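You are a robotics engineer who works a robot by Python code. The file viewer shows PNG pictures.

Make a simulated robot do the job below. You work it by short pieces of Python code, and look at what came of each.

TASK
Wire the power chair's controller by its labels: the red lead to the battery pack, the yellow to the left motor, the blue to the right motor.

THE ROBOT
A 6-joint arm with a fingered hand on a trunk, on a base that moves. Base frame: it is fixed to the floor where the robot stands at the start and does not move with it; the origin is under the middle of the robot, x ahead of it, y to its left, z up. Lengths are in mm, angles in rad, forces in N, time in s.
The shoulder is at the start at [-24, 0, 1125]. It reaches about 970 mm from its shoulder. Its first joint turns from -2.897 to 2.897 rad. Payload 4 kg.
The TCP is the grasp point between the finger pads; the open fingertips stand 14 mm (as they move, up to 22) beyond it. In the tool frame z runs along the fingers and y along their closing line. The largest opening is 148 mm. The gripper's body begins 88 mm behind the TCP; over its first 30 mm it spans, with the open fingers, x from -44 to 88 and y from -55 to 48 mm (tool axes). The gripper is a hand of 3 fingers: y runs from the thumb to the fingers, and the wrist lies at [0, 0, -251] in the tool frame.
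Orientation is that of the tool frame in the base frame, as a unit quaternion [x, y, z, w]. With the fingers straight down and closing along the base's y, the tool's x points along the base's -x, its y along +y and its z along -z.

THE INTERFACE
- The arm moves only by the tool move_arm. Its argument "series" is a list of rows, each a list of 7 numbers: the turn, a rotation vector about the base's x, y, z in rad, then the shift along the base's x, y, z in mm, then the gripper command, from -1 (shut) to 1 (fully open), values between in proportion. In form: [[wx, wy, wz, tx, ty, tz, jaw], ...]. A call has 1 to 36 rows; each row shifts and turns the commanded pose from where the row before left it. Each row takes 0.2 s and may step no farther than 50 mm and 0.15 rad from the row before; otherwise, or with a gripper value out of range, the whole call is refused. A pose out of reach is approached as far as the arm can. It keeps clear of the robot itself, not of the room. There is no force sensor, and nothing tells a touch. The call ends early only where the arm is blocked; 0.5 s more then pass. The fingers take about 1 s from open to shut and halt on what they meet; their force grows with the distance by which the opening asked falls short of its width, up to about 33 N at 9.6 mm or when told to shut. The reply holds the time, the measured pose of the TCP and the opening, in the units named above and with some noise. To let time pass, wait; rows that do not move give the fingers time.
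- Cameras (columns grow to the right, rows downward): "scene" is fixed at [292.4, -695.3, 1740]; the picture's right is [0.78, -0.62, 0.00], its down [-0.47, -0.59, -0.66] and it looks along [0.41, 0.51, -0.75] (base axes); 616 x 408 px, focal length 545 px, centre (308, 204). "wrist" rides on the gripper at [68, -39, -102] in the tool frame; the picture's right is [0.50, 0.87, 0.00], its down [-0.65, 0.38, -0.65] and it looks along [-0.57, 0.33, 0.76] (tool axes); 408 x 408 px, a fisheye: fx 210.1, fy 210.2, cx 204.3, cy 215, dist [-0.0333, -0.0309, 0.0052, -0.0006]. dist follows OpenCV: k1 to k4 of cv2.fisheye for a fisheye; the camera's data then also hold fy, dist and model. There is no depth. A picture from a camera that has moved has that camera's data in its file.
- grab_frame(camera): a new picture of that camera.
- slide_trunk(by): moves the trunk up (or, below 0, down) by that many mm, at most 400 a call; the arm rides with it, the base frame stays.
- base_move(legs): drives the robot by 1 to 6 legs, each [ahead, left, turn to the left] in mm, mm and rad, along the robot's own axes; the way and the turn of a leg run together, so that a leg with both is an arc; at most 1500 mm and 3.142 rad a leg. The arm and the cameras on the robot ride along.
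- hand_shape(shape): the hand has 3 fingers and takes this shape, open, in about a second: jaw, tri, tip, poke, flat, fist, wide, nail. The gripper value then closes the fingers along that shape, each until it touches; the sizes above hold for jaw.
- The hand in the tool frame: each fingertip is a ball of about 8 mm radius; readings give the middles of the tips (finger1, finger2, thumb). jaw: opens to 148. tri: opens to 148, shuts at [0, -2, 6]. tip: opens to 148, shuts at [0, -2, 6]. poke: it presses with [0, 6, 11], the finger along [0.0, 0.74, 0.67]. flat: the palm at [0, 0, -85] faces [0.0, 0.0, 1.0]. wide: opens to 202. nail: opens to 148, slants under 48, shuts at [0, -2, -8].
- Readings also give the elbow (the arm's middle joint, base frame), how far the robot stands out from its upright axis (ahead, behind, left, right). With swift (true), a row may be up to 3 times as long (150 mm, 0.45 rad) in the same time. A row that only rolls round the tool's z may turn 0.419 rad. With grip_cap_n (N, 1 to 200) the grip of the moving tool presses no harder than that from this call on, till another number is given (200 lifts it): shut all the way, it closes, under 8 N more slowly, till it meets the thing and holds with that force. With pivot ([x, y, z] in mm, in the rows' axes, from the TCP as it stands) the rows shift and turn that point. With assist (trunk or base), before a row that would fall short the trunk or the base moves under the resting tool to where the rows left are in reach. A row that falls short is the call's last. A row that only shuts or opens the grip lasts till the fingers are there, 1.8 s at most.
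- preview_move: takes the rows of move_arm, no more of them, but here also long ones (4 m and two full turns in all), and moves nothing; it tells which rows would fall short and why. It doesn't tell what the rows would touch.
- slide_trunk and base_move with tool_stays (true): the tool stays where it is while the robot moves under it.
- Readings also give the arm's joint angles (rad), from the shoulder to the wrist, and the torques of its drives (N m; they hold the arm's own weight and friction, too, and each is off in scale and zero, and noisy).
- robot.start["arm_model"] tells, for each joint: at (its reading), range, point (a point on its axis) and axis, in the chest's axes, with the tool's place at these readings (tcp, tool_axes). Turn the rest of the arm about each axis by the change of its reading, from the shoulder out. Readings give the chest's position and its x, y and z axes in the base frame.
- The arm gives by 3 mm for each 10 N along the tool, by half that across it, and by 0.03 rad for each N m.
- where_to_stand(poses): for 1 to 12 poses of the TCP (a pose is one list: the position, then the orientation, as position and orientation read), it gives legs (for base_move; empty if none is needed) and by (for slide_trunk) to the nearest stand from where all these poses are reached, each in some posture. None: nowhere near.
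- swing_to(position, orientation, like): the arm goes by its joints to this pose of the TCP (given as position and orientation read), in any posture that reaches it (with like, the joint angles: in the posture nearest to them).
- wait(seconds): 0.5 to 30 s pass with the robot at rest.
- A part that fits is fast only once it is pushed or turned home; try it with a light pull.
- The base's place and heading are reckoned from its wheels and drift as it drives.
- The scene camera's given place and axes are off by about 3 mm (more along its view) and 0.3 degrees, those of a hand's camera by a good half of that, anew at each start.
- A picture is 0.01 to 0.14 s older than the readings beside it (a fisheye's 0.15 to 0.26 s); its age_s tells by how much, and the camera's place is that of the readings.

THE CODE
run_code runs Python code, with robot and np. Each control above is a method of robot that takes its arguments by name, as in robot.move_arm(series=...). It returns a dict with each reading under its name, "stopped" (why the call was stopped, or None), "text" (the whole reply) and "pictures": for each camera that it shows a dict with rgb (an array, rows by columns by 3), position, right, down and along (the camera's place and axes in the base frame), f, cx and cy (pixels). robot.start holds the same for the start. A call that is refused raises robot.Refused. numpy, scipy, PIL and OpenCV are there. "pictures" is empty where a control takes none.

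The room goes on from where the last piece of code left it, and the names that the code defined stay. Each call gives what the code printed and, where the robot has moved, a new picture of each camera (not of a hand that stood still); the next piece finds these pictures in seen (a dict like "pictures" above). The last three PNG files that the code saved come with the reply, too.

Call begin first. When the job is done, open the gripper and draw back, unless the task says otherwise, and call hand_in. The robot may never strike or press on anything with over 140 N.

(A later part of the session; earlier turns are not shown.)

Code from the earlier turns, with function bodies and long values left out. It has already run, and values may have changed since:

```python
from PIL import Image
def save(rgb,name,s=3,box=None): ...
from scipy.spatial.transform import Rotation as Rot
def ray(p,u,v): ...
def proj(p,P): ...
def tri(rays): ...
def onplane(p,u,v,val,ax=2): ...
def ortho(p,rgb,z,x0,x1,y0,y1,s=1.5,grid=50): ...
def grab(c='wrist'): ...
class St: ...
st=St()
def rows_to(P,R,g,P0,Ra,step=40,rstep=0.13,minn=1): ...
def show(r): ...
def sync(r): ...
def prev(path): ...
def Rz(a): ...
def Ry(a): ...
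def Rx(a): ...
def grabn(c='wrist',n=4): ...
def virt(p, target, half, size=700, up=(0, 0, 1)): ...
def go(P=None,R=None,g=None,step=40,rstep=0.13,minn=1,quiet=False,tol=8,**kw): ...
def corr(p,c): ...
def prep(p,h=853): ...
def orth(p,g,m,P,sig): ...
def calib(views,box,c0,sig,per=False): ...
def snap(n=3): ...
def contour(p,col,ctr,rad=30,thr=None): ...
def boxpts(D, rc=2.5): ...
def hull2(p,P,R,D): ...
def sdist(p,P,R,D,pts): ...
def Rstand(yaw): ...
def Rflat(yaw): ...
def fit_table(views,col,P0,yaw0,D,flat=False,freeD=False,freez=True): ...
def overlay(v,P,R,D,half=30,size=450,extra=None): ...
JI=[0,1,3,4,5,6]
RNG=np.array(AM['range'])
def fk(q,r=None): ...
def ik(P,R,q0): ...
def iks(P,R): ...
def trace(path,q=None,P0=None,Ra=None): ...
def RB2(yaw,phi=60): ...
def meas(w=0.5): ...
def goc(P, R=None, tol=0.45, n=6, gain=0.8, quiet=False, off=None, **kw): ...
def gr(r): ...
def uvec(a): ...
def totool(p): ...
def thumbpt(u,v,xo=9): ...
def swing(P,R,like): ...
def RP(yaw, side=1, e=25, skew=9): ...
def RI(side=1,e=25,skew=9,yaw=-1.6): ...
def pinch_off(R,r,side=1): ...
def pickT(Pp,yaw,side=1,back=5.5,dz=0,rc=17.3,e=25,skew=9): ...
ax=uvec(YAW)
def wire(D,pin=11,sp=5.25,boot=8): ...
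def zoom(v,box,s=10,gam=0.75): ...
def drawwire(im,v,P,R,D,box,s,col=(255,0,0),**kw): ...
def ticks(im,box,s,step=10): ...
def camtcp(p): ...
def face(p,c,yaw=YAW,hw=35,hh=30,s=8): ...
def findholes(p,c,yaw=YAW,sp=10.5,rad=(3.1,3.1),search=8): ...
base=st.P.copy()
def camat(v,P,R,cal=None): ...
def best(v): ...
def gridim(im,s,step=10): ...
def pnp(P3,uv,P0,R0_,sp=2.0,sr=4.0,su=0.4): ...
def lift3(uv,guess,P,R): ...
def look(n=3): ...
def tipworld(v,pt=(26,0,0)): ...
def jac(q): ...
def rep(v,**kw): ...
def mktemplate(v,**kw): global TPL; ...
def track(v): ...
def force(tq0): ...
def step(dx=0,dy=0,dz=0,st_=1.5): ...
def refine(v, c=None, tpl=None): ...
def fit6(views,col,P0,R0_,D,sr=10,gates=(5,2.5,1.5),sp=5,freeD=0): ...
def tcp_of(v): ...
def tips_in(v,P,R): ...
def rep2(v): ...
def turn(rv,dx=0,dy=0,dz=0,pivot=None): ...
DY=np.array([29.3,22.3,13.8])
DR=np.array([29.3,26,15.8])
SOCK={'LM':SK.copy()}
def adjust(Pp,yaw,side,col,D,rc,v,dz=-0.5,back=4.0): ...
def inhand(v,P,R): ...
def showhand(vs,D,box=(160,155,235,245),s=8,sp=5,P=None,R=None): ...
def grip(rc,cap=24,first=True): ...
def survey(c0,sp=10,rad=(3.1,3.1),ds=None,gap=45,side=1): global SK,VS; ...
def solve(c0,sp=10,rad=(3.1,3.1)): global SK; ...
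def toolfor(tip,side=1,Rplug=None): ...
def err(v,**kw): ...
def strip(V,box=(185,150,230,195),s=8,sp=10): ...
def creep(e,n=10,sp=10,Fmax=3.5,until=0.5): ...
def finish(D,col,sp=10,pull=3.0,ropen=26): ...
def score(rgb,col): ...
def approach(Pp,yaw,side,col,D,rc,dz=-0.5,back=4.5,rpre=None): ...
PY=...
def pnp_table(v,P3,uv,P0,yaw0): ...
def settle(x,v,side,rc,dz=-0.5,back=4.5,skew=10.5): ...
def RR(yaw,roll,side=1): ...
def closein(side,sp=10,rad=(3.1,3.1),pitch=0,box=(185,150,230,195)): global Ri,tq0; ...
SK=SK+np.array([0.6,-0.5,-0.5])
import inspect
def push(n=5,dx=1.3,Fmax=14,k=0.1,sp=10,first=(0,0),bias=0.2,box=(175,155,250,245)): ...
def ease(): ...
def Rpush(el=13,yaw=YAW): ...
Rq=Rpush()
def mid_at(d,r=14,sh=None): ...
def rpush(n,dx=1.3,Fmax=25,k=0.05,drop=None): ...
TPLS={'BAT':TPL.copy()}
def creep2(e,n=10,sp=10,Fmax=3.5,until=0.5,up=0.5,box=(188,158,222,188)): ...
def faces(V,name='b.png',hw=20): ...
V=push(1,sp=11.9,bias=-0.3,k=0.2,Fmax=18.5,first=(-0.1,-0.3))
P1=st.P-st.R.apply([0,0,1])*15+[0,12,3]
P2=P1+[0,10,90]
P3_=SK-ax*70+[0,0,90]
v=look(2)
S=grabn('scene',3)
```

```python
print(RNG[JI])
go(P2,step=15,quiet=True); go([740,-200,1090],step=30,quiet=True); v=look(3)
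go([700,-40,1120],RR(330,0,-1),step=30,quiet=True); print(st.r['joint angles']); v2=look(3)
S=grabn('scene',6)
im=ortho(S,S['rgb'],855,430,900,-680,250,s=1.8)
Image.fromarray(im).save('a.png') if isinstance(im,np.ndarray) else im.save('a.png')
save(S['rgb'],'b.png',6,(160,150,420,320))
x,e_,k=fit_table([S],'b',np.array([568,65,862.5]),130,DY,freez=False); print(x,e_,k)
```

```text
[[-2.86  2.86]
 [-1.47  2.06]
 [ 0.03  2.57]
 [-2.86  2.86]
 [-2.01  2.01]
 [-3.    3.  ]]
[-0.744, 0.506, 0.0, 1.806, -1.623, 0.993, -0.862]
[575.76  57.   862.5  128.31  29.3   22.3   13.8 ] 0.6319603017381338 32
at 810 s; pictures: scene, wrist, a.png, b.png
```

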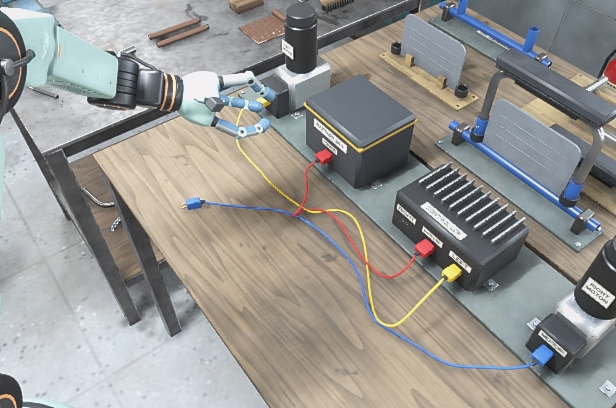

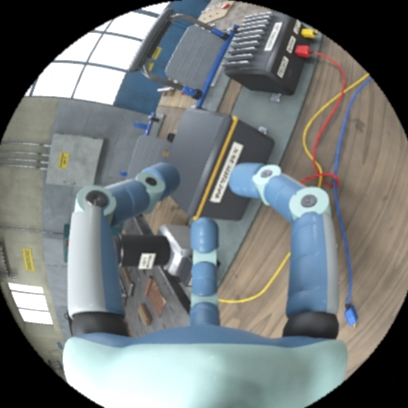

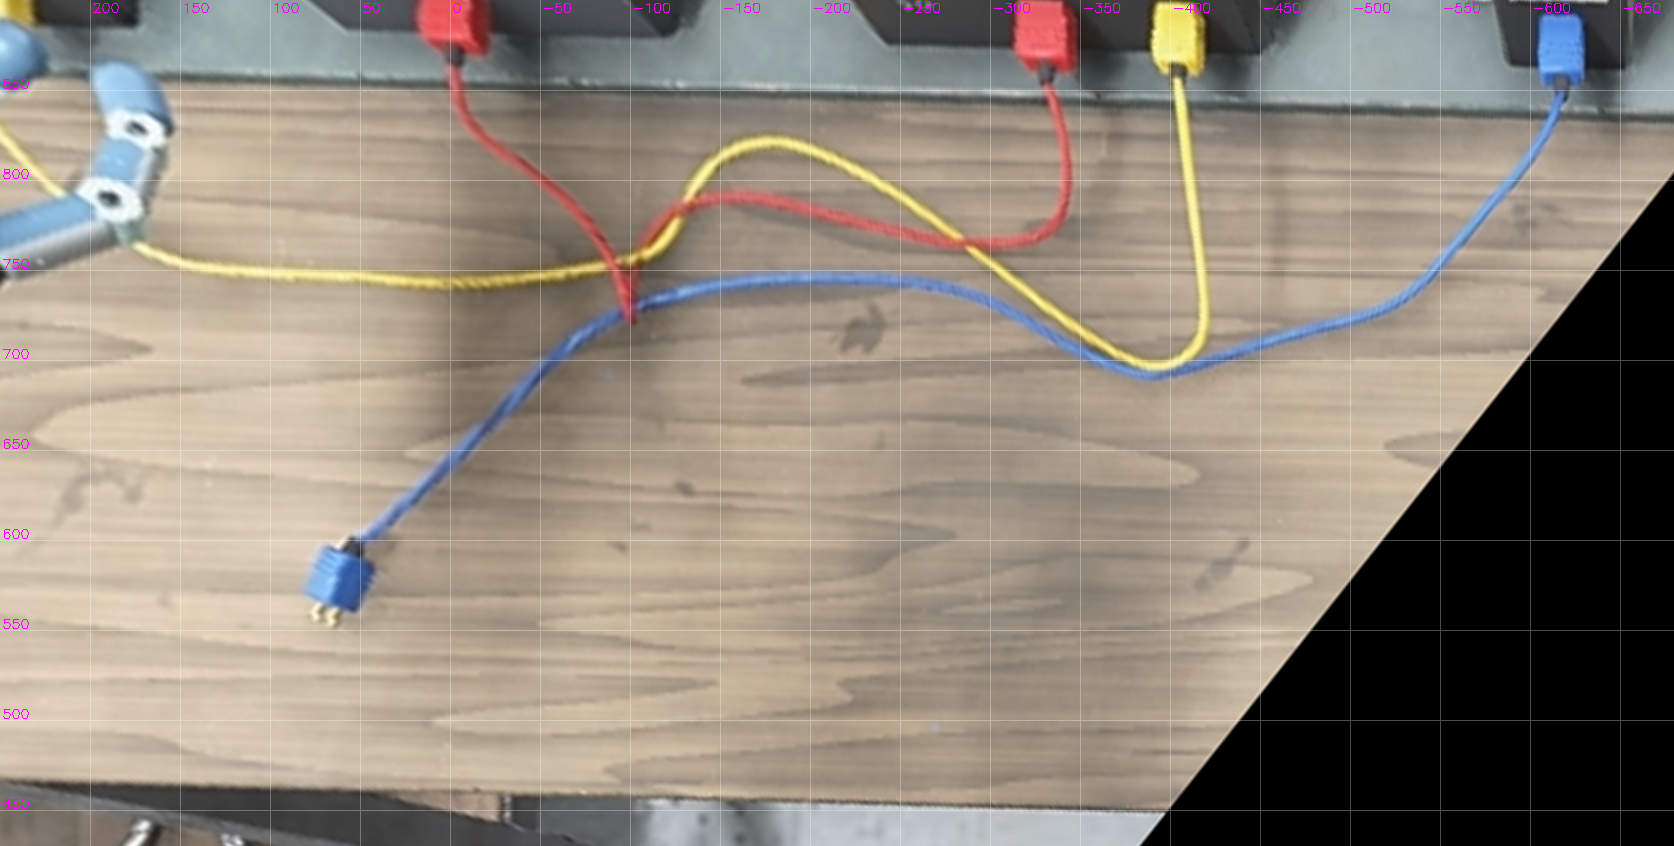

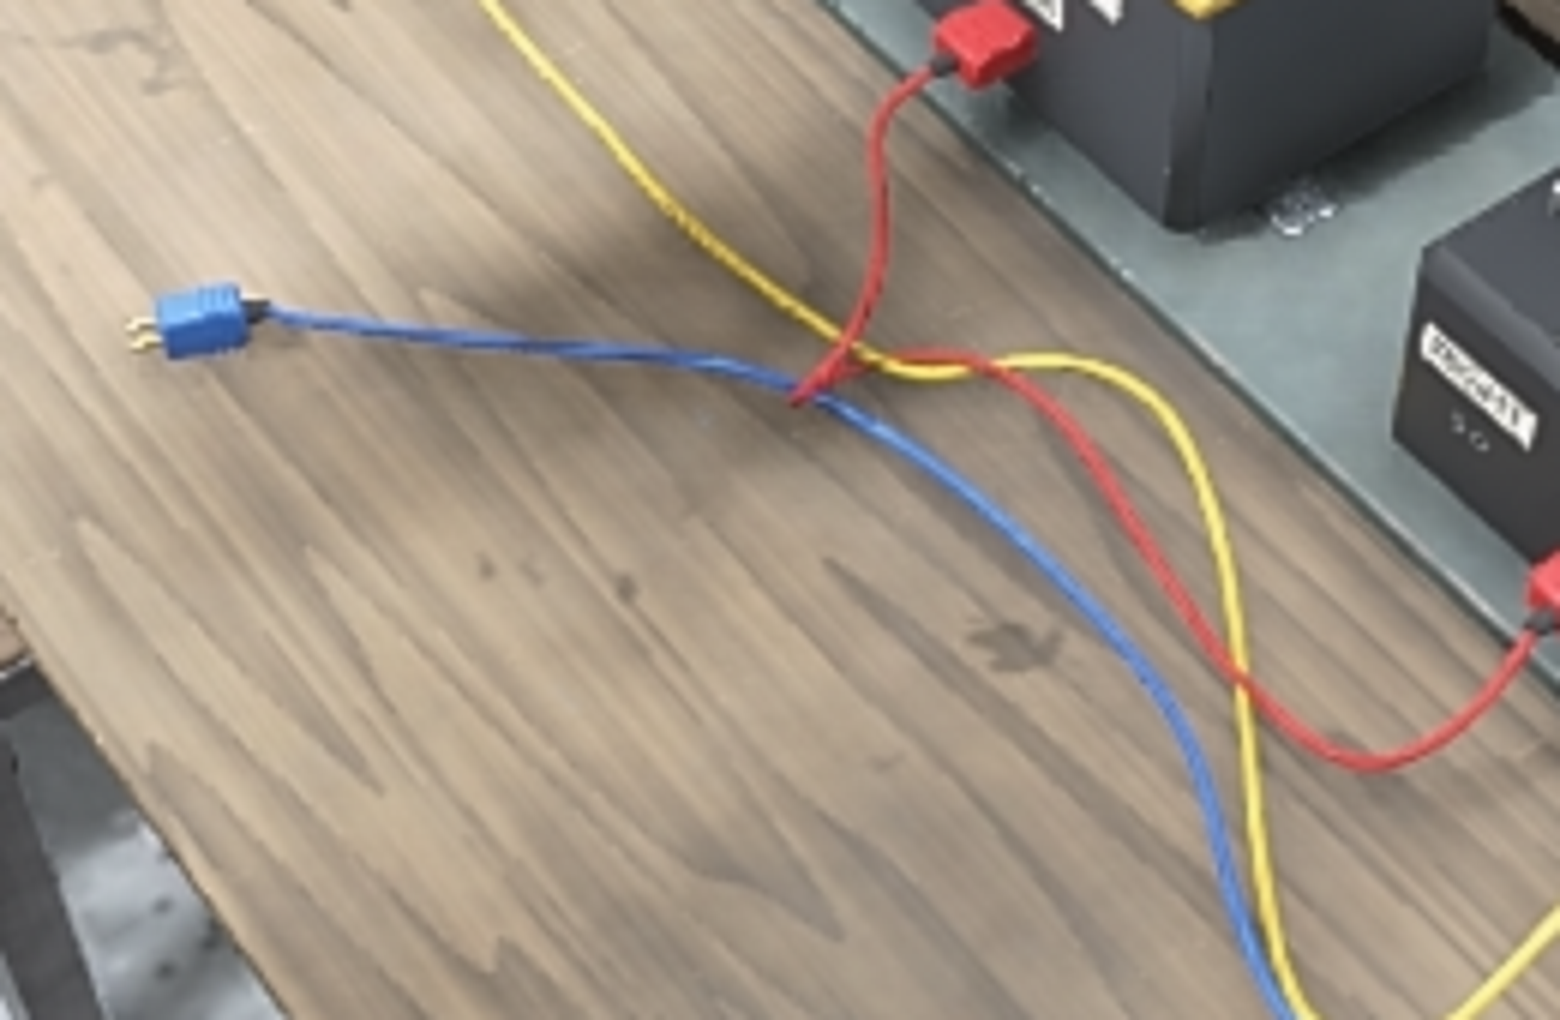

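```python
Pp=np.array([573,63,862.5]); yw=129
T,Rb=pickT(Pp,yw,-1,rc=16.5); print(T,Rb.apply([0,0,-251])+T)
pre=[([620,-60,1080],RP(270,-1,e=50)),([570,-30,1060],RP(200,-1,e=55)),([580,40,1040],RP(150,-1,e=50)),(T+[0,0,90],RP(yw,-1,e=35)),(T+[0,0,38],Rb),(T,Rb)]
q=trace(pre)
path=[([570,35,930],RR(140,0,-1)),([550,-25,945],RR(165,0,-1)),([548,-105,950],RR(195,0,-1)),([585,-190,955],RR(230,0,-1)),([660,-245,960],RR(275,0,-1)),([725,-262,965],RR(315,20,-1)),([765,-268,960],RR(345,60,-1)),([785,-265,948],RR(358.4,90,-1))]
trace(path,q,T,Rb)
for P,R in path: print((R.apply([0,0,-251])+P).round(), np.linalg.norm(np.array(P)-[728,-100,860]).round())
```

```text
[577.91  57.42 872.51] [746.96 -94.8  978.59]
[ 620.  -60. 1080.] [-0.7   0.73  1.22 -0.64  1.55 -0.86] maxstep 0.12 
[ 570.  -30. 1060.] [-0.53  0.89  0.91 -0.03  1.87  0.04] maxstep 0.09 
[ 580.   40. 1040.] [-0.43  0.94  0.91  0.45  1.72  0.75] maxstep 0.06 
[577.91  57.42 962.51] [-0.33  1.04  1.09  0.78  1.53  0.79] maxstep 0.03 
[577.91  57.42 910.51] [-0.3   1.24  0.92  0.88  1.65  0.74] maxstep 0.02 
[577.91  57.42 872.51] [-0.3   1.33  0.85  0.88  1.64  0.73] maxstep 0.01 
[570.  35. 930.] [-0.31  1.28  0.77  0.77  1.83  0.73] maxstep 0.02 
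[550. -25. 945.] [-0.35  1.37  0.54  0.49  2.17  0.52] maxstep 0.03 BAD
[ 548. -105.  950.] [-0.41  1.33  0.63 -0.03  2.24  0.01] maxstep 0.05 BAD
[ 585. -190.  955.] [-0.47  1.15  1.01 -0.57  1.93 -0.44] maxstep 0.05 BAD
[ 660. -245.  960.] [-0.5   0.91  1.55 -1.15  1.38 -0.58] maxstep 0.06 
[ 725. -262.  965.] [-0.4   0.77  1.83 -1.7   1.03 -0.9 ] maxstep 0.05 
[ 765. -268.  960.] [-0.33  0.83  1.86 -2.09  1.05 -1.49] maxstep 0.05 
[ 785. -265.  948.] [-0.3   0.97  1.82 -2.33  1.26 -1.85] maxstep 0.03 
[ 765.  -82. 1036.] 219.0
[ 776.  -49. 1051.] 211.0
[ 756.  -12. 1056.] 201.0
[ 702.    5. 1061.] 194.0
[ 605.  -24. 1066.] 189.0
[ 568. -101. 1077.] 193.0
[ 567. -138. 1044.] 199.0
[ 563. -153.  984.] 195.0
at 810 s; pictures: none, as the robot has not moved
```

```python
path=[([574,35,920],RP(140,-1,e=32)),([562,-25,930],RP(165,-1,e=44)),([560,-105,935],RP(195,-1,e=46)),([595,-185,945],RP(230,-1,e=35)),([660,-245,955],RR(275,0,-1)),([725,-262,960],RR(315,20,-1)),([765,-268,955],RR(345,60,-1)),([785,-265,945],RR(358.4,90,-1))]
trace(path,q,T,Rb)
for P,R in pre[:4]: go(P,R,step=30,rstep=0.11,quiet=True)
V1=look(3)
camside=Rb.apply([68,-39,0]); camside[2]=0; camside/=np.linalg.norm(camside); print(camside)
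go(T+[0,0,38]+camside*16,Rb,quiet=True,step=15); V2=look(4)
x,e_,k=fit_table([V2],'b',Pp,yw,DY,freez=False); print(x[:4],e_,k)
Image.fromarray(np.hstack([overlay(q_,x[:3],Rstand(x[3]),DY,half=35,size=700) for q_ in (V2,)]+[ticks(zoom(V2,(190,170,290,270),7),(190,170,290,270),7)])).save('a.png')
```

```text
[574.  35. 920.] [-0.33  1.22  0.85  0.69  1.72  0.71] maxstep 0.02 
[562. -25. 930.] [-0.38  1.12  0.93  0.32  1.74  0.43] maxstep 0.03 
[ 560. -105.  935.] [-0.41  1.04  1.05 -0.04  1.73  0.01] maxstep 0.04 
[ 595. -185.  945.] [-0.45  1.07  1.08 -0.5   1.77 -0.43] maxstep 0.04 
[ 660. -245.  955.] [-0.5   0.92  1.55 -1.15  1.38 -0.58] maxstep 0.06 
[ 725. -262.  960.] [-0.4   0.79  1.82 -1.71  1.03 -0.89] maxstep 0.05 
[ 765. -268.  955.] [-0.33  0.84  1.85 -2.09  1.05 -1.48] maxstep 0.05 
[ 785. -265.  945.] [-0.3   0.97  1.82 -2.33  1.26 -1.85] maxstep 0.03 
[0.48 0.88 0.  ]
[575.04  60.43 862.5  160.52] 0.4955155253879568 97
at 821 s; pictures: scene, wrist, a.png
```

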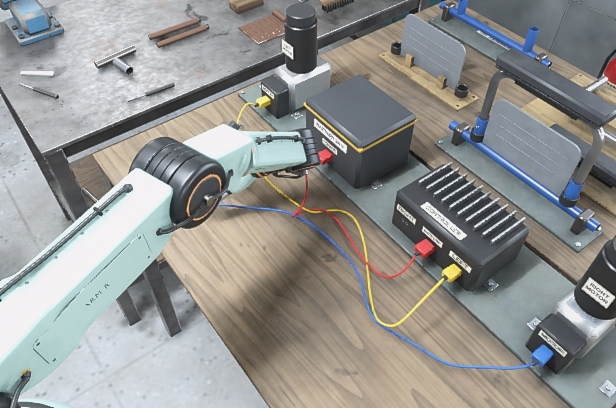

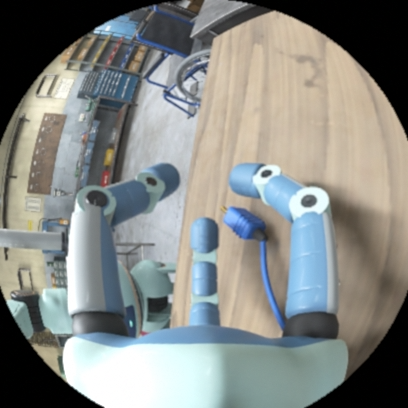

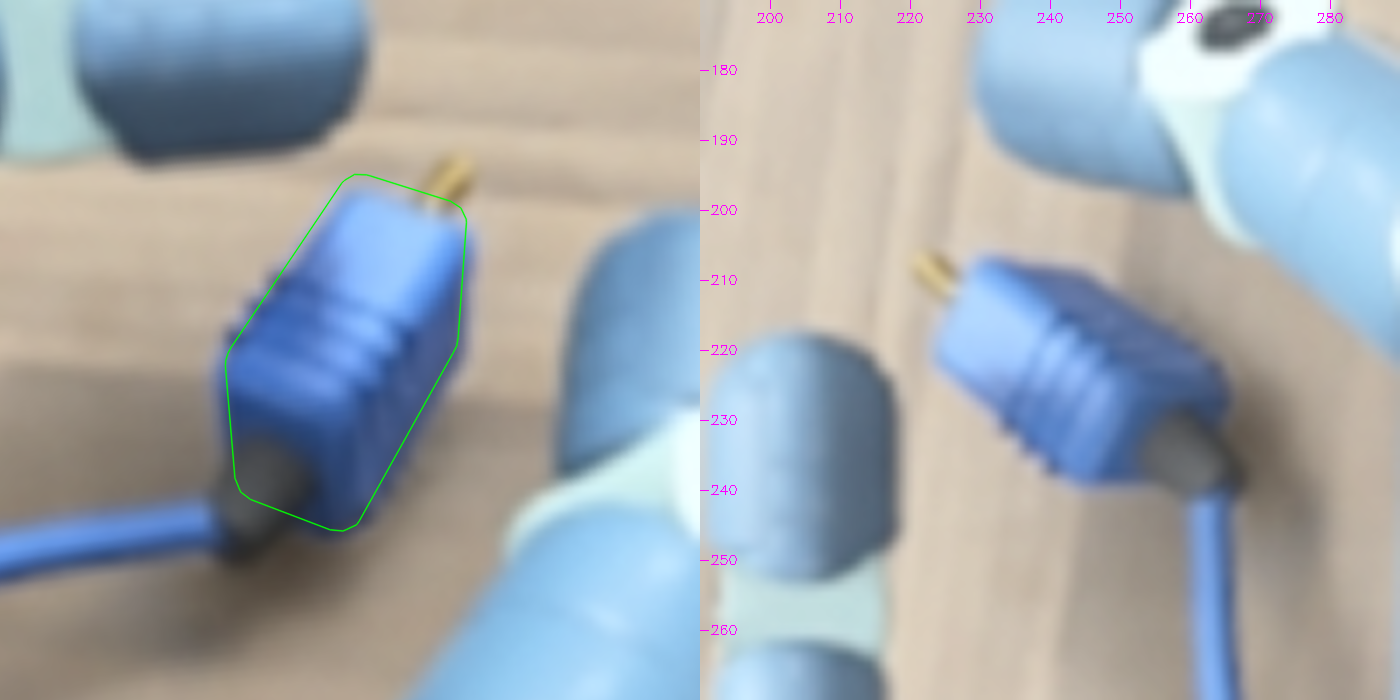

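```python
yw=163; Pp=np.array([575.5,60.5,862.5])
for e_ in (25,28,31):
    T,Rb=pickT(Pp,yw,-1,rc=16.5,e=e_); print(e_); trace([(T+[0,0,38],Rb),(T,Rb)])
```

```text
25
[582.69  58.62 910.51] [-0.42  1.55  0.21  0.64  2.16  0.73] maxstep 0.29 BAD
[582.69  58.62 872.51] [-0.41  1.6   0.21  0.62  2.11  0.69] maxstep 0.0 BAD
28
[582.17  58.69 910.6 ] [-0.42  1.54  0.21  0.61  2.13  0.71] maxstep 0.17 BAD
[582.17  58.69 872.6 ] [-0.42  1.59  0.21  0.59  2.08  0.68] maxstep 0.0 BAD
31
[581.64  58.77 910.66] [-0.43  1.53  0.21  0.57  2.11  0.7 ] maxstep 0.23 BAD
[581.64  58.77 872.66] [-0.43  1.57  0.21  0.55  2.06  0.67] maxstep 0.0 BAD
at 821 s; pictures: none, as the robot has not moved
```

```python
for yw_,e_,pp in [(135,25,Pp),(142,25,Pp),(148,25,Pp),(163,36,Pp),(163,40,Pp),(163,45,Pp),(163,25,Pp+[-40,-20,0]),(163,25,Pp+[-60,-100,0])]:
    T,Rb=pickT(pp,yw_,-1,rc=16.5,e=e_); print(yw_,e_,[s[JI].round(2).tolist() for s in iks(T+[0,0,25],Rb) if s[5]>0],[s[JI].round(2).tolist() for s in iks(T,Rb) if s[5]>0])
print(st.r['stands out'],st.r['robot x, y, heading'],st.r['chest position'],st.r['trunk travel left (down, up)'])
T,Rb=pickT(Pp,163,-1,rc=16.5)
print(prev([(T+[0,0,38],Rb),(T,Rb)]))
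print(robot.where_to_stand(poses=[list(map(float,np.r_[T+[0,0,d],Rb.as_quat()])) for d in (0,35)])['text'][:600])
```

```text
135 25 [[-0.32, 1.37, 0.69, 0.83, 1.77, 0.78]] [[-0.32, 1.44, 0.62, 0.83, 1.78, 0.78]]
142 25 [] []
148 25 [] []
163 36 [] []
163 40 [] []
163 45 [] []
163 25 [] []
163 25 [[-0.33, 1.3, 0.84, 0.44, 1.95, 0.42]] [[-0.33, 1.37, 0.78, 0.44, 1.95, 0.41]]
[688.0, 260.0, 397.0, 260.0] [126.8, -297.9, 0.0] [83.8, -295.7, 1158.0] [-306.0, 11.0]
would fall short: row 1, 2 (row 1: joint 5 at its end (1 is at the shoulder); short by 8.0 mm and 0.367 rad; no clear posture reaches the last pose from here; it does with the base 200.0 mm ahead and 0.0 to the left; it does with the tool turned by [0.105, -0.384, -0.332] rad about the base axes; with assist the robot looks for a place from which the rows are in reach)
fingertips at the last pose, as now bent (base frame): [[583.0, 81.0, 859.0], [577.0, 36.0, 859.0], [564.0, 61.0, 894.0]]
legs: [[150.0, 225.0, 0.0]]
by: 0.0
at 821 s; pictures: scene, wrist
```

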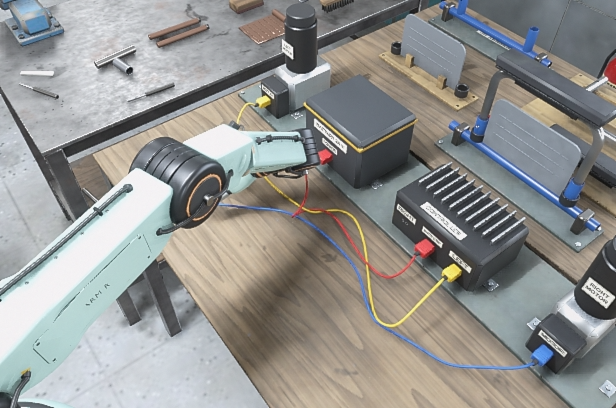

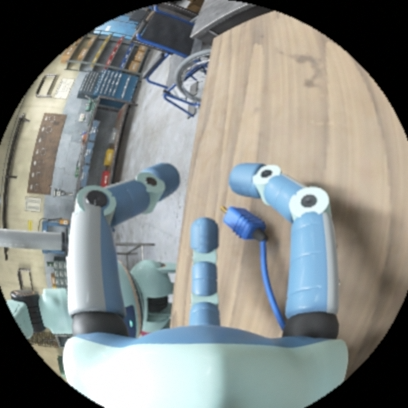

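```python
Rb=RP(133,-1)
def skewT(Pp,pyaw,R,back=3.5,dz=0,rc=16.5): return Pp-uvec(pyaw)*back+[0,0,dz]-pinch_off(R,rc,-1)
T=skewT(Pp,163,Rb,dz=0.5); trace([(T+[0,0,30],Rb),(T,Rb)])
go(T+[0,0,30],Rb,g=gr(24),step=8,quiet=True); robot.wait(seconds=0.5); V3=look(4)
go(T+[0,0,14],step=5,quiet=True); V4=look(4)
for vs in ([V3],[V4],[V2,V3,V4]):
    x,e_,k=fit_table(vs,'b',Pp,163,DY,freez=False); print(x[:4],e_,k)
print(tips_in(V4,x[:3],Rstand(x[3])).round(1).tolist())
Image.fromarray(np.hstack([overlay(q_,x[:3],Rstand(x[3]),DY,half=35,size=600) for q_ in (V2,V3,V4)])).save('a.png')
```

```text
[580.38  58.28 903.01] [-0.31  1.32  0.77  0.85  1.73  0.77] maxstep 0.03 
[580.38  58.28 873.01] [-0.31  1.4   0.7   0.84  1.73  0.77] maxstep 0.01 
[580.46  57.87 862.5  169.17] 0.6087848111873991 75
[577.85  59.59 862.5  157.42] 0.5401255380256041 92
[574.89  60.22 862.5  159.72] 0.5569857009968144 213
[[-11.4, 11.1, 19.5], [1.9, 11.1, -18.5], [9.2, 43.6, 4.5]]
at 825 s; pictures: scene, wrist, a.png
```

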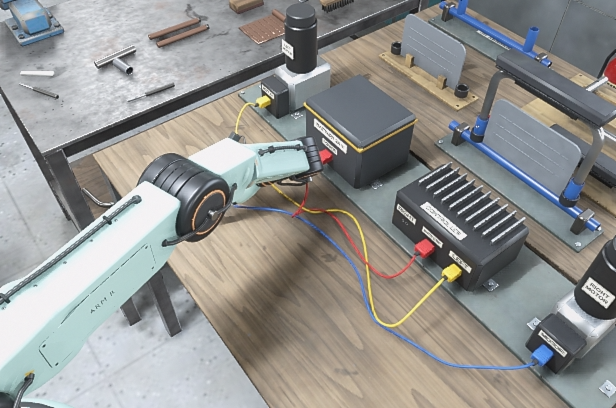

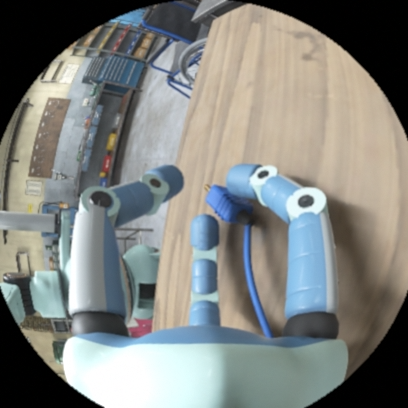

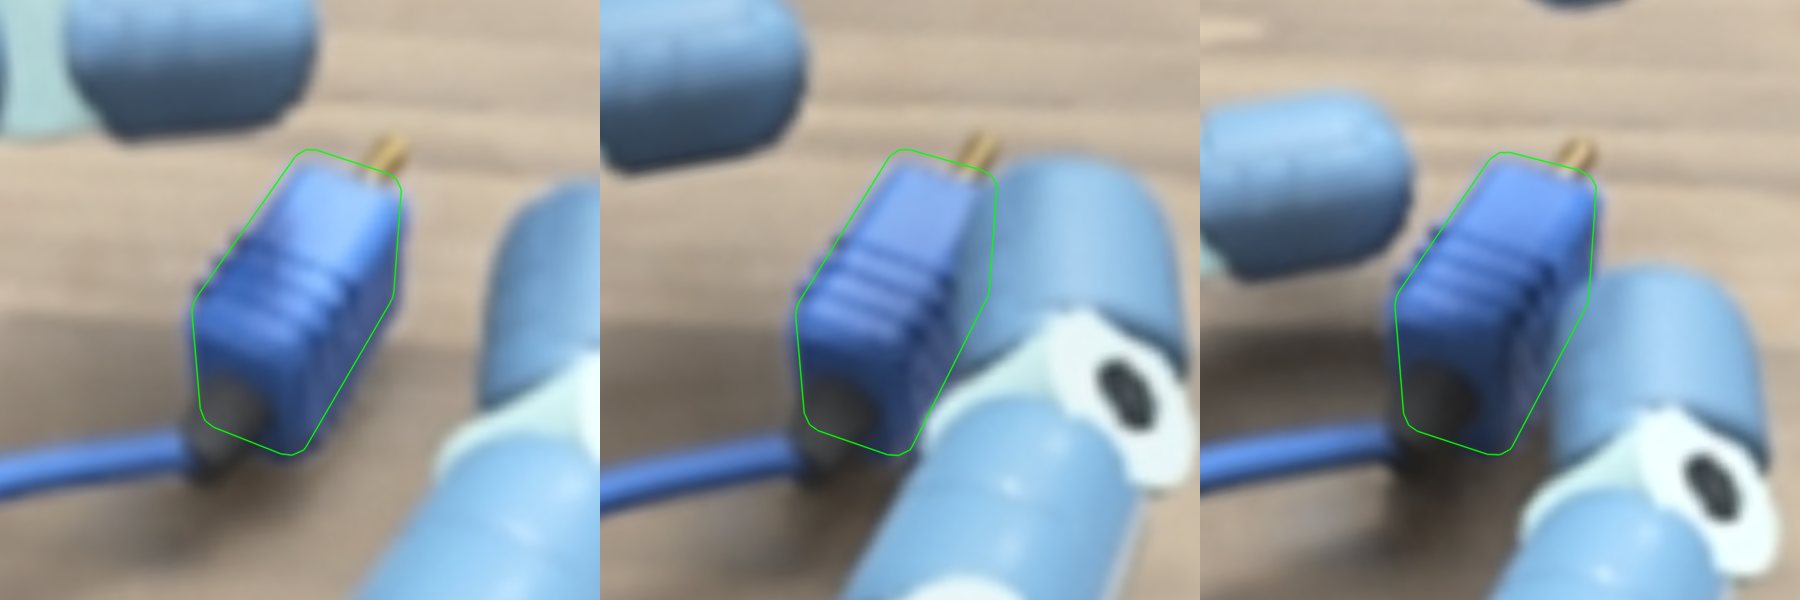

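```python
Pp=np.array([575.7,60,862.5])
T=skewT(Pp,161,Rb,back=2,dz=0.3)
go(T+[0,0,4],g=gr(22),step=3,quiet=True); v=look(2); go(st.P+T-tcp_of(v)[0],step=2,quiet=True); v=look(3)
print(tips_in(v,Pp,Rstand(161)).round(1).tolist(),st.r['joint torques'])
go(g=gr(18.5),quiet=True,grip_cap_n=4); robot.wait(seconds=0.5); v1=look(2)
go(g=gr(14),quiet=True); robot.wait(seconds=0.7); v2=look(3)
print(tips_in(v2,Pp,Rstand(161)).round(1).tolist(),st.r['width'])
box=(165,150,265,250)
Image.fromarray(np.hstack([ticks(zoom(q_,box,6),box,6) for q_ in (v,v1,v2)])).save('a.png')
```

```text
[[-9.2, -2.8, 16.8], [2.9, -3.0, -20.1], [9.0, 28.3, 3.1]] [-2.26, -26.92, 0.14, -5.32, 0.59, 0.85, 0.05]
[[-7.5, 1.4, 11.9], [2.8, 2.5, -15.2], [5.4, 18.8, 2.2]] 16.9
at 832 s; pictures: scene, wrist, a.png
```

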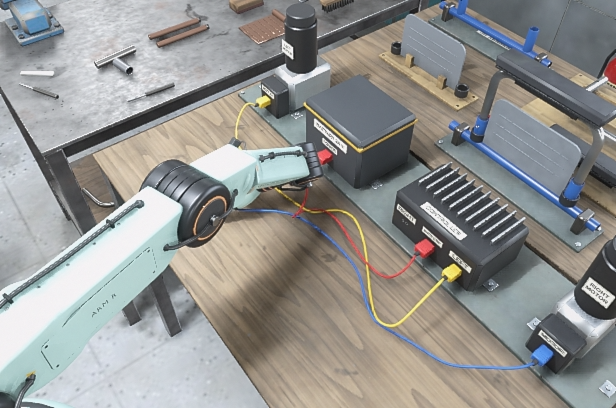

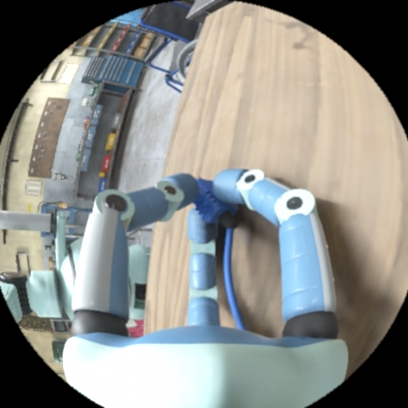

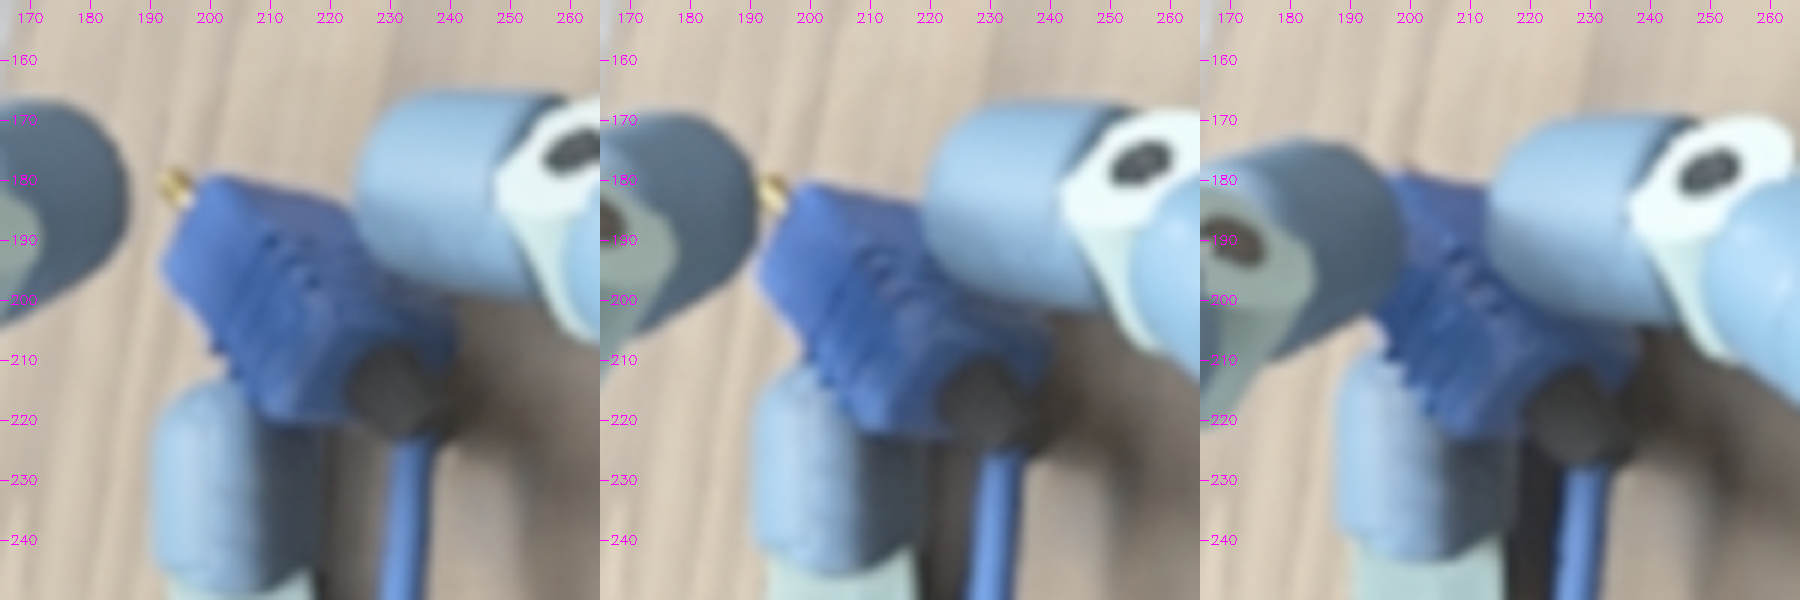

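```python
Q=Rz(-30); P0=st.P.copy()
Pn=Pp+Q.apply(P0-Pp)+[-6,-4,0]
trace([(Pn,Q*st.R)])
go(P0+[0,0,1.5],step=1.5,quiet=True)
go(Pn+[0,0,1.5],Q*st.R,step=2,rstep=0.045,quiet=True); go(Pn,step=1,quiet=True); v=look(2)
go(g=gr(18),quiet=True); robot.wait(seconds=0.6); v1=look(2)
go(g=gr(23),quiet=True); robot.wait(seconds=0.8); v2=look(3)
Image.fromarray(np.hstack([ticks(zoom(q_,box,6),box,6) for q_ in (v,v1,v2)])).save('a.png')
```

```text
[572.48  51.57 872.24] [-0.24  1.09  1.46  1.22  1.24  0.53] maxstep 0.08
at 841 s; pictures: scene, wrist, a.png
```

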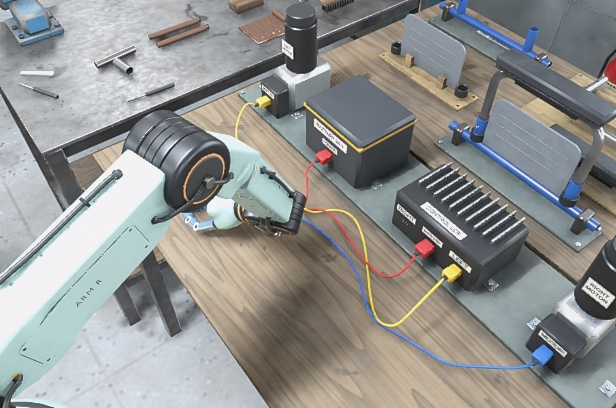

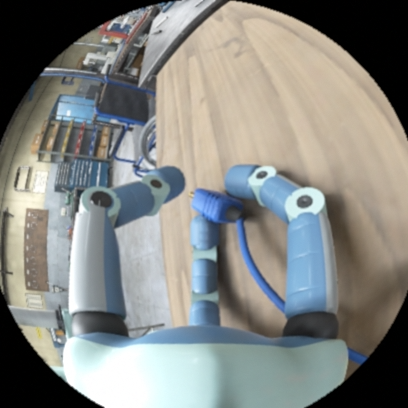

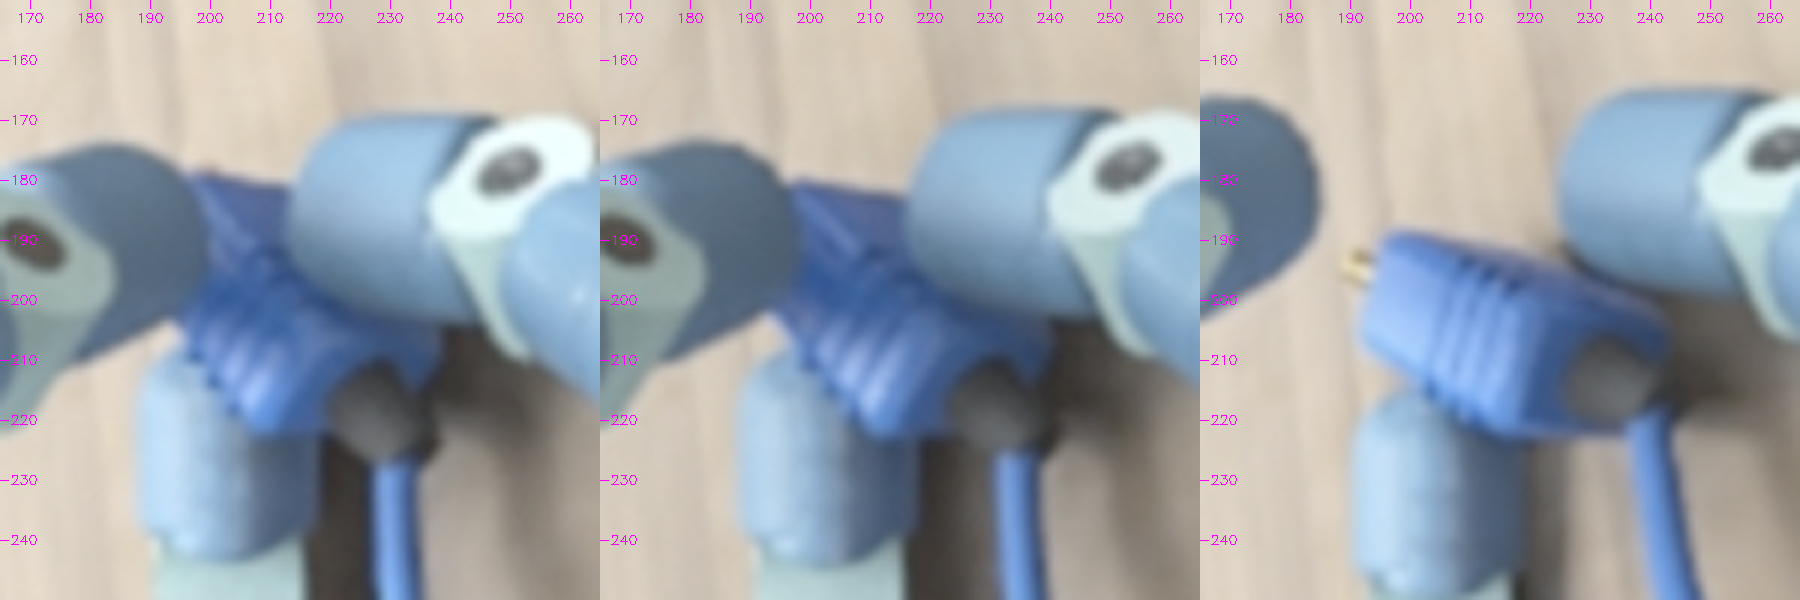

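```python
go(g=gr(27),quiet=True); robot.wait(seconds=0.6)
go(st.P+[0,0,30],step=5,quiet=True)
Rb=RP(125,-1); T=skewT(Pp,161,Rb)
go(T+[0,0,42]+camside*18,Rb,step=8,rstep=0.08,quiet=True); V2=look(4)
x,e_,k=fit_table([V2],'b',Pp+[-4,-4,0],160,DY,freez=False); print(x[:4],e_,k)
Image.fromarray(overlay(V2,x[:3],Rstand(x[3]),DY,half=35,size=600)).save('a.png')
q0=np.array([-0.33,1.3,0,0.84,0.44,1.95,0.42])
for b in [(30,100),(45,60),(45,100),(45,150),(45,220),(55,100),(55,160)]:
    T_,R_=pickT(x[:3]-[b[0],b[1],0],161,-1,rc=16.5)
    Ti=np.array([830,-264,907.])-[b[0],b[1],0]
    print(b,[ik(T_+[0,0,d],R_,q0)[0][JI].round(2).tolist() for d in (0,30)], ik(Ti,RR(358.4,90,-1),np.array([-0.15,1,0,1.8,-2.5,1.25,-1.8]))[0][JI].round(2))
```

```text
[569.75  53.87 862.5  147.95] 0.4698945105605104 90
(30, 100) [[-0.3, 1.45, 0.59, 0.47, 2.04, 0.47], [-0.3, 1.37, 0.68, 0.47, 2.04, 0.47]] [-0.09  1.06  1.78 -2.55  1.26 -1.76]
(45, 60) [[-0.36, 1.45, 0.6, 0.52, 2.01, 0.52], [-0.36, 1.36, 0.69, 0.52, 2.01, 0.51]] [-0.18  1.05  1.81 -2.47  1.29 -1.77]
(45, 100) [[-0.31, 1.38, 0.75, 0.46, 1.96, 0.43], [-0.31, 1.3, 0.82, 0.46, 1.96, 0.43]] [-0.09  1.05  1.83 -2.56  1.29 -1.74]
(45, 150) [[-0.24, 1.32, 0.88, 0.38, 1.92, 0.34], [-0.24, 1.25, 0.93, 0.39, 1.93, 0.35]] [ 0.01  1.05  1.84 -2.67  1.28 -1.71]
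(45, 220) [[-0.13, 1.28, 0.98, 0.29, 1.9, 0.24], [-0.13, 1.21, 1.03, 0.29, 1.91, 0.24]] [ 0.16  1.05  1.82 -2.82  1.25 -1.68]
(55, 100) [[-0.31, 1.34, 0.84, 0.45, 1.91, 0.41], [-0.31, 1.27, 0.9, 0.45, 1.92, 0.41]] [-0.09  1.04  1.86 -2.56  1.31 -1.72]
(55, 160) [[-0.22, 1.28, 0.97, 0.37, 1.88, 0.31], [-0.22, 1.21, 1.02, 0.37, 1.89, 0.32]] [ 0.04  1.04  1.87 -2.7   1.3  -1.69]
at 846 s; pictures: scene, wrist, a.png
```

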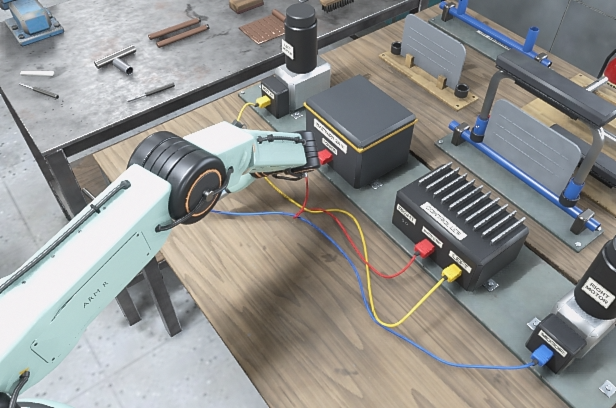

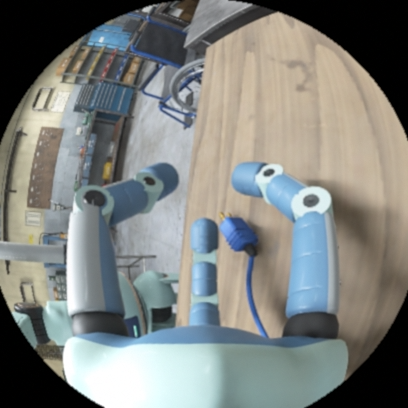

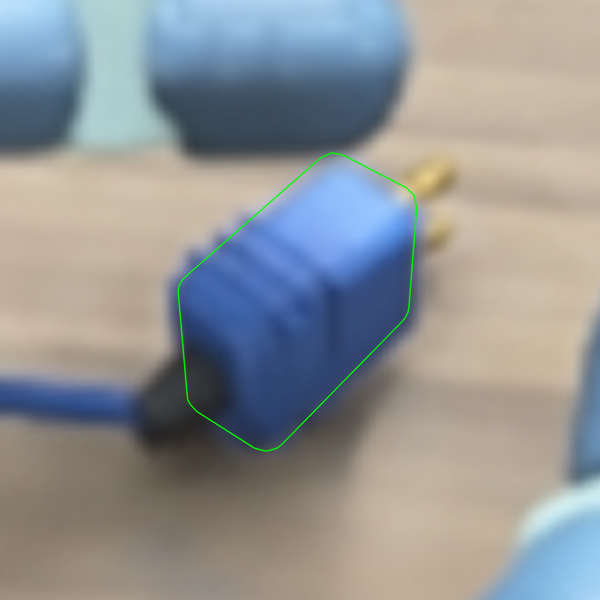

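```python
Pp=x[:3].copy()
for b in [(0,0),(0,80),(0,140),(20,80),(25,120)]:
    T_,R_=pickT(Pp-[b[0],b[1],0],148.5,-1,rc=16.5,skew=10.5)
    Ti=np.array([830,-264,907.])-[b[0],b[1],0]
    print(b,[ik(T_+[0,0,d],R_,q0)[0][JI].round(2).tolist() for d in (0,30)], ik(Ti,RR(358.4,90,-1),np.array([-0.15,1,0,1.8,-2.5,1.25,-1.8]))[0][JI].round(2))
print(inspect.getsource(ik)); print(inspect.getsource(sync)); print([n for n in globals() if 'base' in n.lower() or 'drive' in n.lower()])
```

```text
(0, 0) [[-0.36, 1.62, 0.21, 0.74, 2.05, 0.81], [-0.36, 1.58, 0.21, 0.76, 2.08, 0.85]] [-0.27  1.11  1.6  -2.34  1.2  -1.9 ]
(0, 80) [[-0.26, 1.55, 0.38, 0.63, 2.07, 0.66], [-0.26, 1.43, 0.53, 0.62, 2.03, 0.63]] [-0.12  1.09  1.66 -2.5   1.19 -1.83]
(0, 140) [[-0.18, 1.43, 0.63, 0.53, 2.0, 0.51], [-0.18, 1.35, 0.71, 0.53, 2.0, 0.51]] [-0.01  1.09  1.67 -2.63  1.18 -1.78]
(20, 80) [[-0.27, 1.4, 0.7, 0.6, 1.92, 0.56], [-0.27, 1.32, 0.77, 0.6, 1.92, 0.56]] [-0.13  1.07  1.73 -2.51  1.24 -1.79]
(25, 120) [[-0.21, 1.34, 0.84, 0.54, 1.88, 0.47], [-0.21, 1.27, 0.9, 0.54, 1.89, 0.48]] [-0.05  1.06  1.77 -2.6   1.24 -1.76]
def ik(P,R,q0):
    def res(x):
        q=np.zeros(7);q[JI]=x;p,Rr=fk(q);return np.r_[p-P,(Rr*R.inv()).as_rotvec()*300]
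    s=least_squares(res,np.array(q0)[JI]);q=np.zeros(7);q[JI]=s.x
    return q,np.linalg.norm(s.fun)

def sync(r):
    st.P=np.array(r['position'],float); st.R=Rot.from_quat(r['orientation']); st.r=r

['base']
at 846 s; pictures: none, as the robot has not moved
```

```python
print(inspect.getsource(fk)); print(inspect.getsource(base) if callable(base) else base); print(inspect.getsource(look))
go(st.P+[-20,-60,110],RP(130,-1,e=45),step=20,quiet=True)
r=robot.base_move(legs=[[30,110,0]]); sync(r); print(r['stopped'],r['robot x, y, heading'],r['position'],r['joint angles']); print(fk(np.array(r['joint angles']))[0])
```

```text
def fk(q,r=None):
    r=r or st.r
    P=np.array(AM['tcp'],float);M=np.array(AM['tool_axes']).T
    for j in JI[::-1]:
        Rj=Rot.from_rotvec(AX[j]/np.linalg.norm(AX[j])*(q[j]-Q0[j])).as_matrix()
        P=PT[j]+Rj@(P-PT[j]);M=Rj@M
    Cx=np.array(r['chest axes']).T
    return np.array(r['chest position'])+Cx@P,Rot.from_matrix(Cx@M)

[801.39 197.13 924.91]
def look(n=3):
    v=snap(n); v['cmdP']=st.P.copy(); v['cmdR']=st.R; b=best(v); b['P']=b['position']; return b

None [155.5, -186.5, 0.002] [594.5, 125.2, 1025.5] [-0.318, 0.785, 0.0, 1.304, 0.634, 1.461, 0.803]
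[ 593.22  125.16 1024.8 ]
at 850 s; pictures: scene, wrist
```

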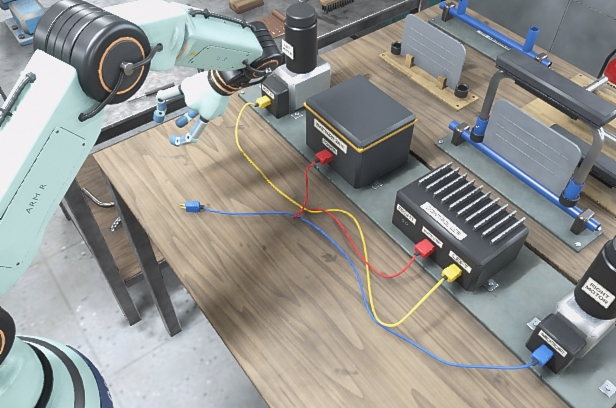

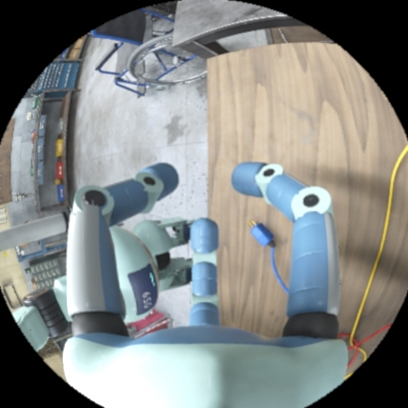

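```python
rs=[robot.wait(seconds=0.5) for i in range(5)]
st.P=np.mean([r['position'] for r in rs],0); st.R=Rot.from_quat([r['orientation'] for r in rs]).mean(); st.r=rs[-1]
yw=148; T,Rb=pickT(Pp,yw,-1,rc=16.5)
camside=Rb.apply([68,-39,0]); camside[2]=0; camside/=np.linalg.norm(camside)
hov=T+[0,0,38]+camside*14
trace([(T+[0,0,90],RP(yw,-1,e=33)),(hov,Rb),(T,Rb)])
go(T+[0,0,90],RP(yw,-1,e=33),step=25,quiet=True); go(hov,Rb,step=12,quiet=True); V2=look(4)
x,e_,k=fit_table([V2],'b',Pp,yw,DY,freez=False); print(x[:4],e_,k)
Image.fromarray(overlay(V2,x[:3],Rstand(x[3]),DY,half=35,size=600)).save('a.png')
```

```text
[576.21  50.19 962.51] [-0.23  1.03  1.13  0.52  1.75  0.5 ] maxstep 0.03 
[578.49  64.01 910.51] [-0.24  1.25  0.92  0.59  1.87  0.52] maxstep 0.02 
[576.21  50.19 872.51] [-0.22  1.32  0.89  0.56  1.84  0.48] maxstep 0.01 
[570.45  54.09 862.5  119.08] 0.6729436898741157 110
at 855 s; pictures: scene, wrist, a.png
```

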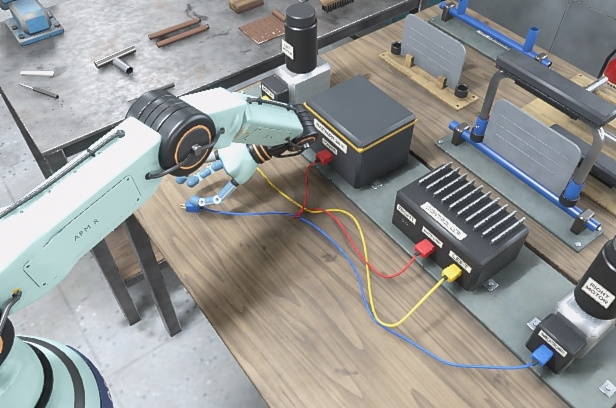

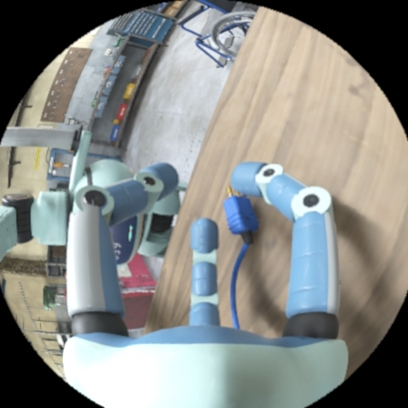

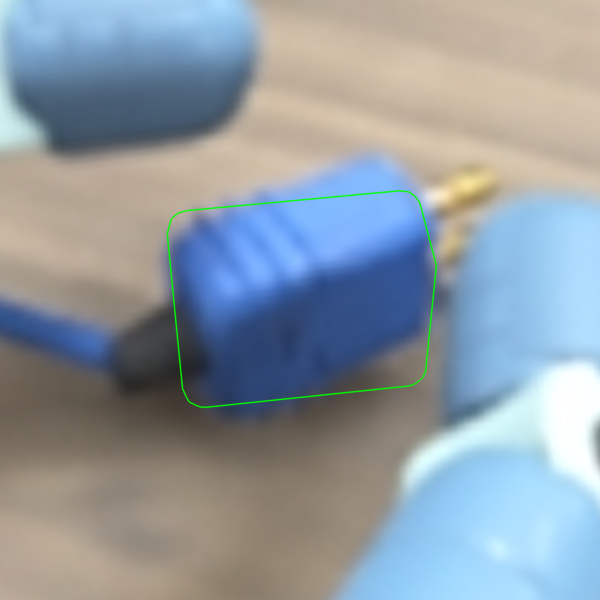

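```python
VV=virt(V2,x[:3],35,600)
print(PY)
P3m=np.array([[25.6,5,0],[-24.2,0,0]]); uvm=np.array([[495,178],[117,358]])
for p_,u in zip(P3m,uvm):
    print(onplane(VV,u[0],u[1],862.5+p_[1]))
a=onplane(VV,495,178,867.5); b=onplane(VV,117,358,862.5); d=a-b; yw=np.degrees(np.arctan2(d[1],d[0])); c=b+d*24.2/49.8; c[2]=862.5; print(yw,np.linalg.norm(d[:2]),c)
Image.fromarray(np.hstack([overlay(V2,c,Rstand(y_),DY,half=35,size=600,extra=P3m) for y_ in (yw-4,yw,yw+4)])).save('a.png')
```

```text
[[ 25.4    5.     0.2 ]
 [ 25.4   -5.     0.2 ]
 [-23.2   -0.3   -0.5 ]
 [-14.24  -9.85  -5.62]
 [-14.68   9.35   5.85]
 [ 13.72   7.62  -6.1 ]
 [ 13.9   10.     6.  ]]
[547.59  70.43 867.5 ]
[586.13  38.1  862.5 ]
140.01595121165212 50.30125941350945 [567.4   53.81 862.5 ]
at 855 s; pictures: a.png
```

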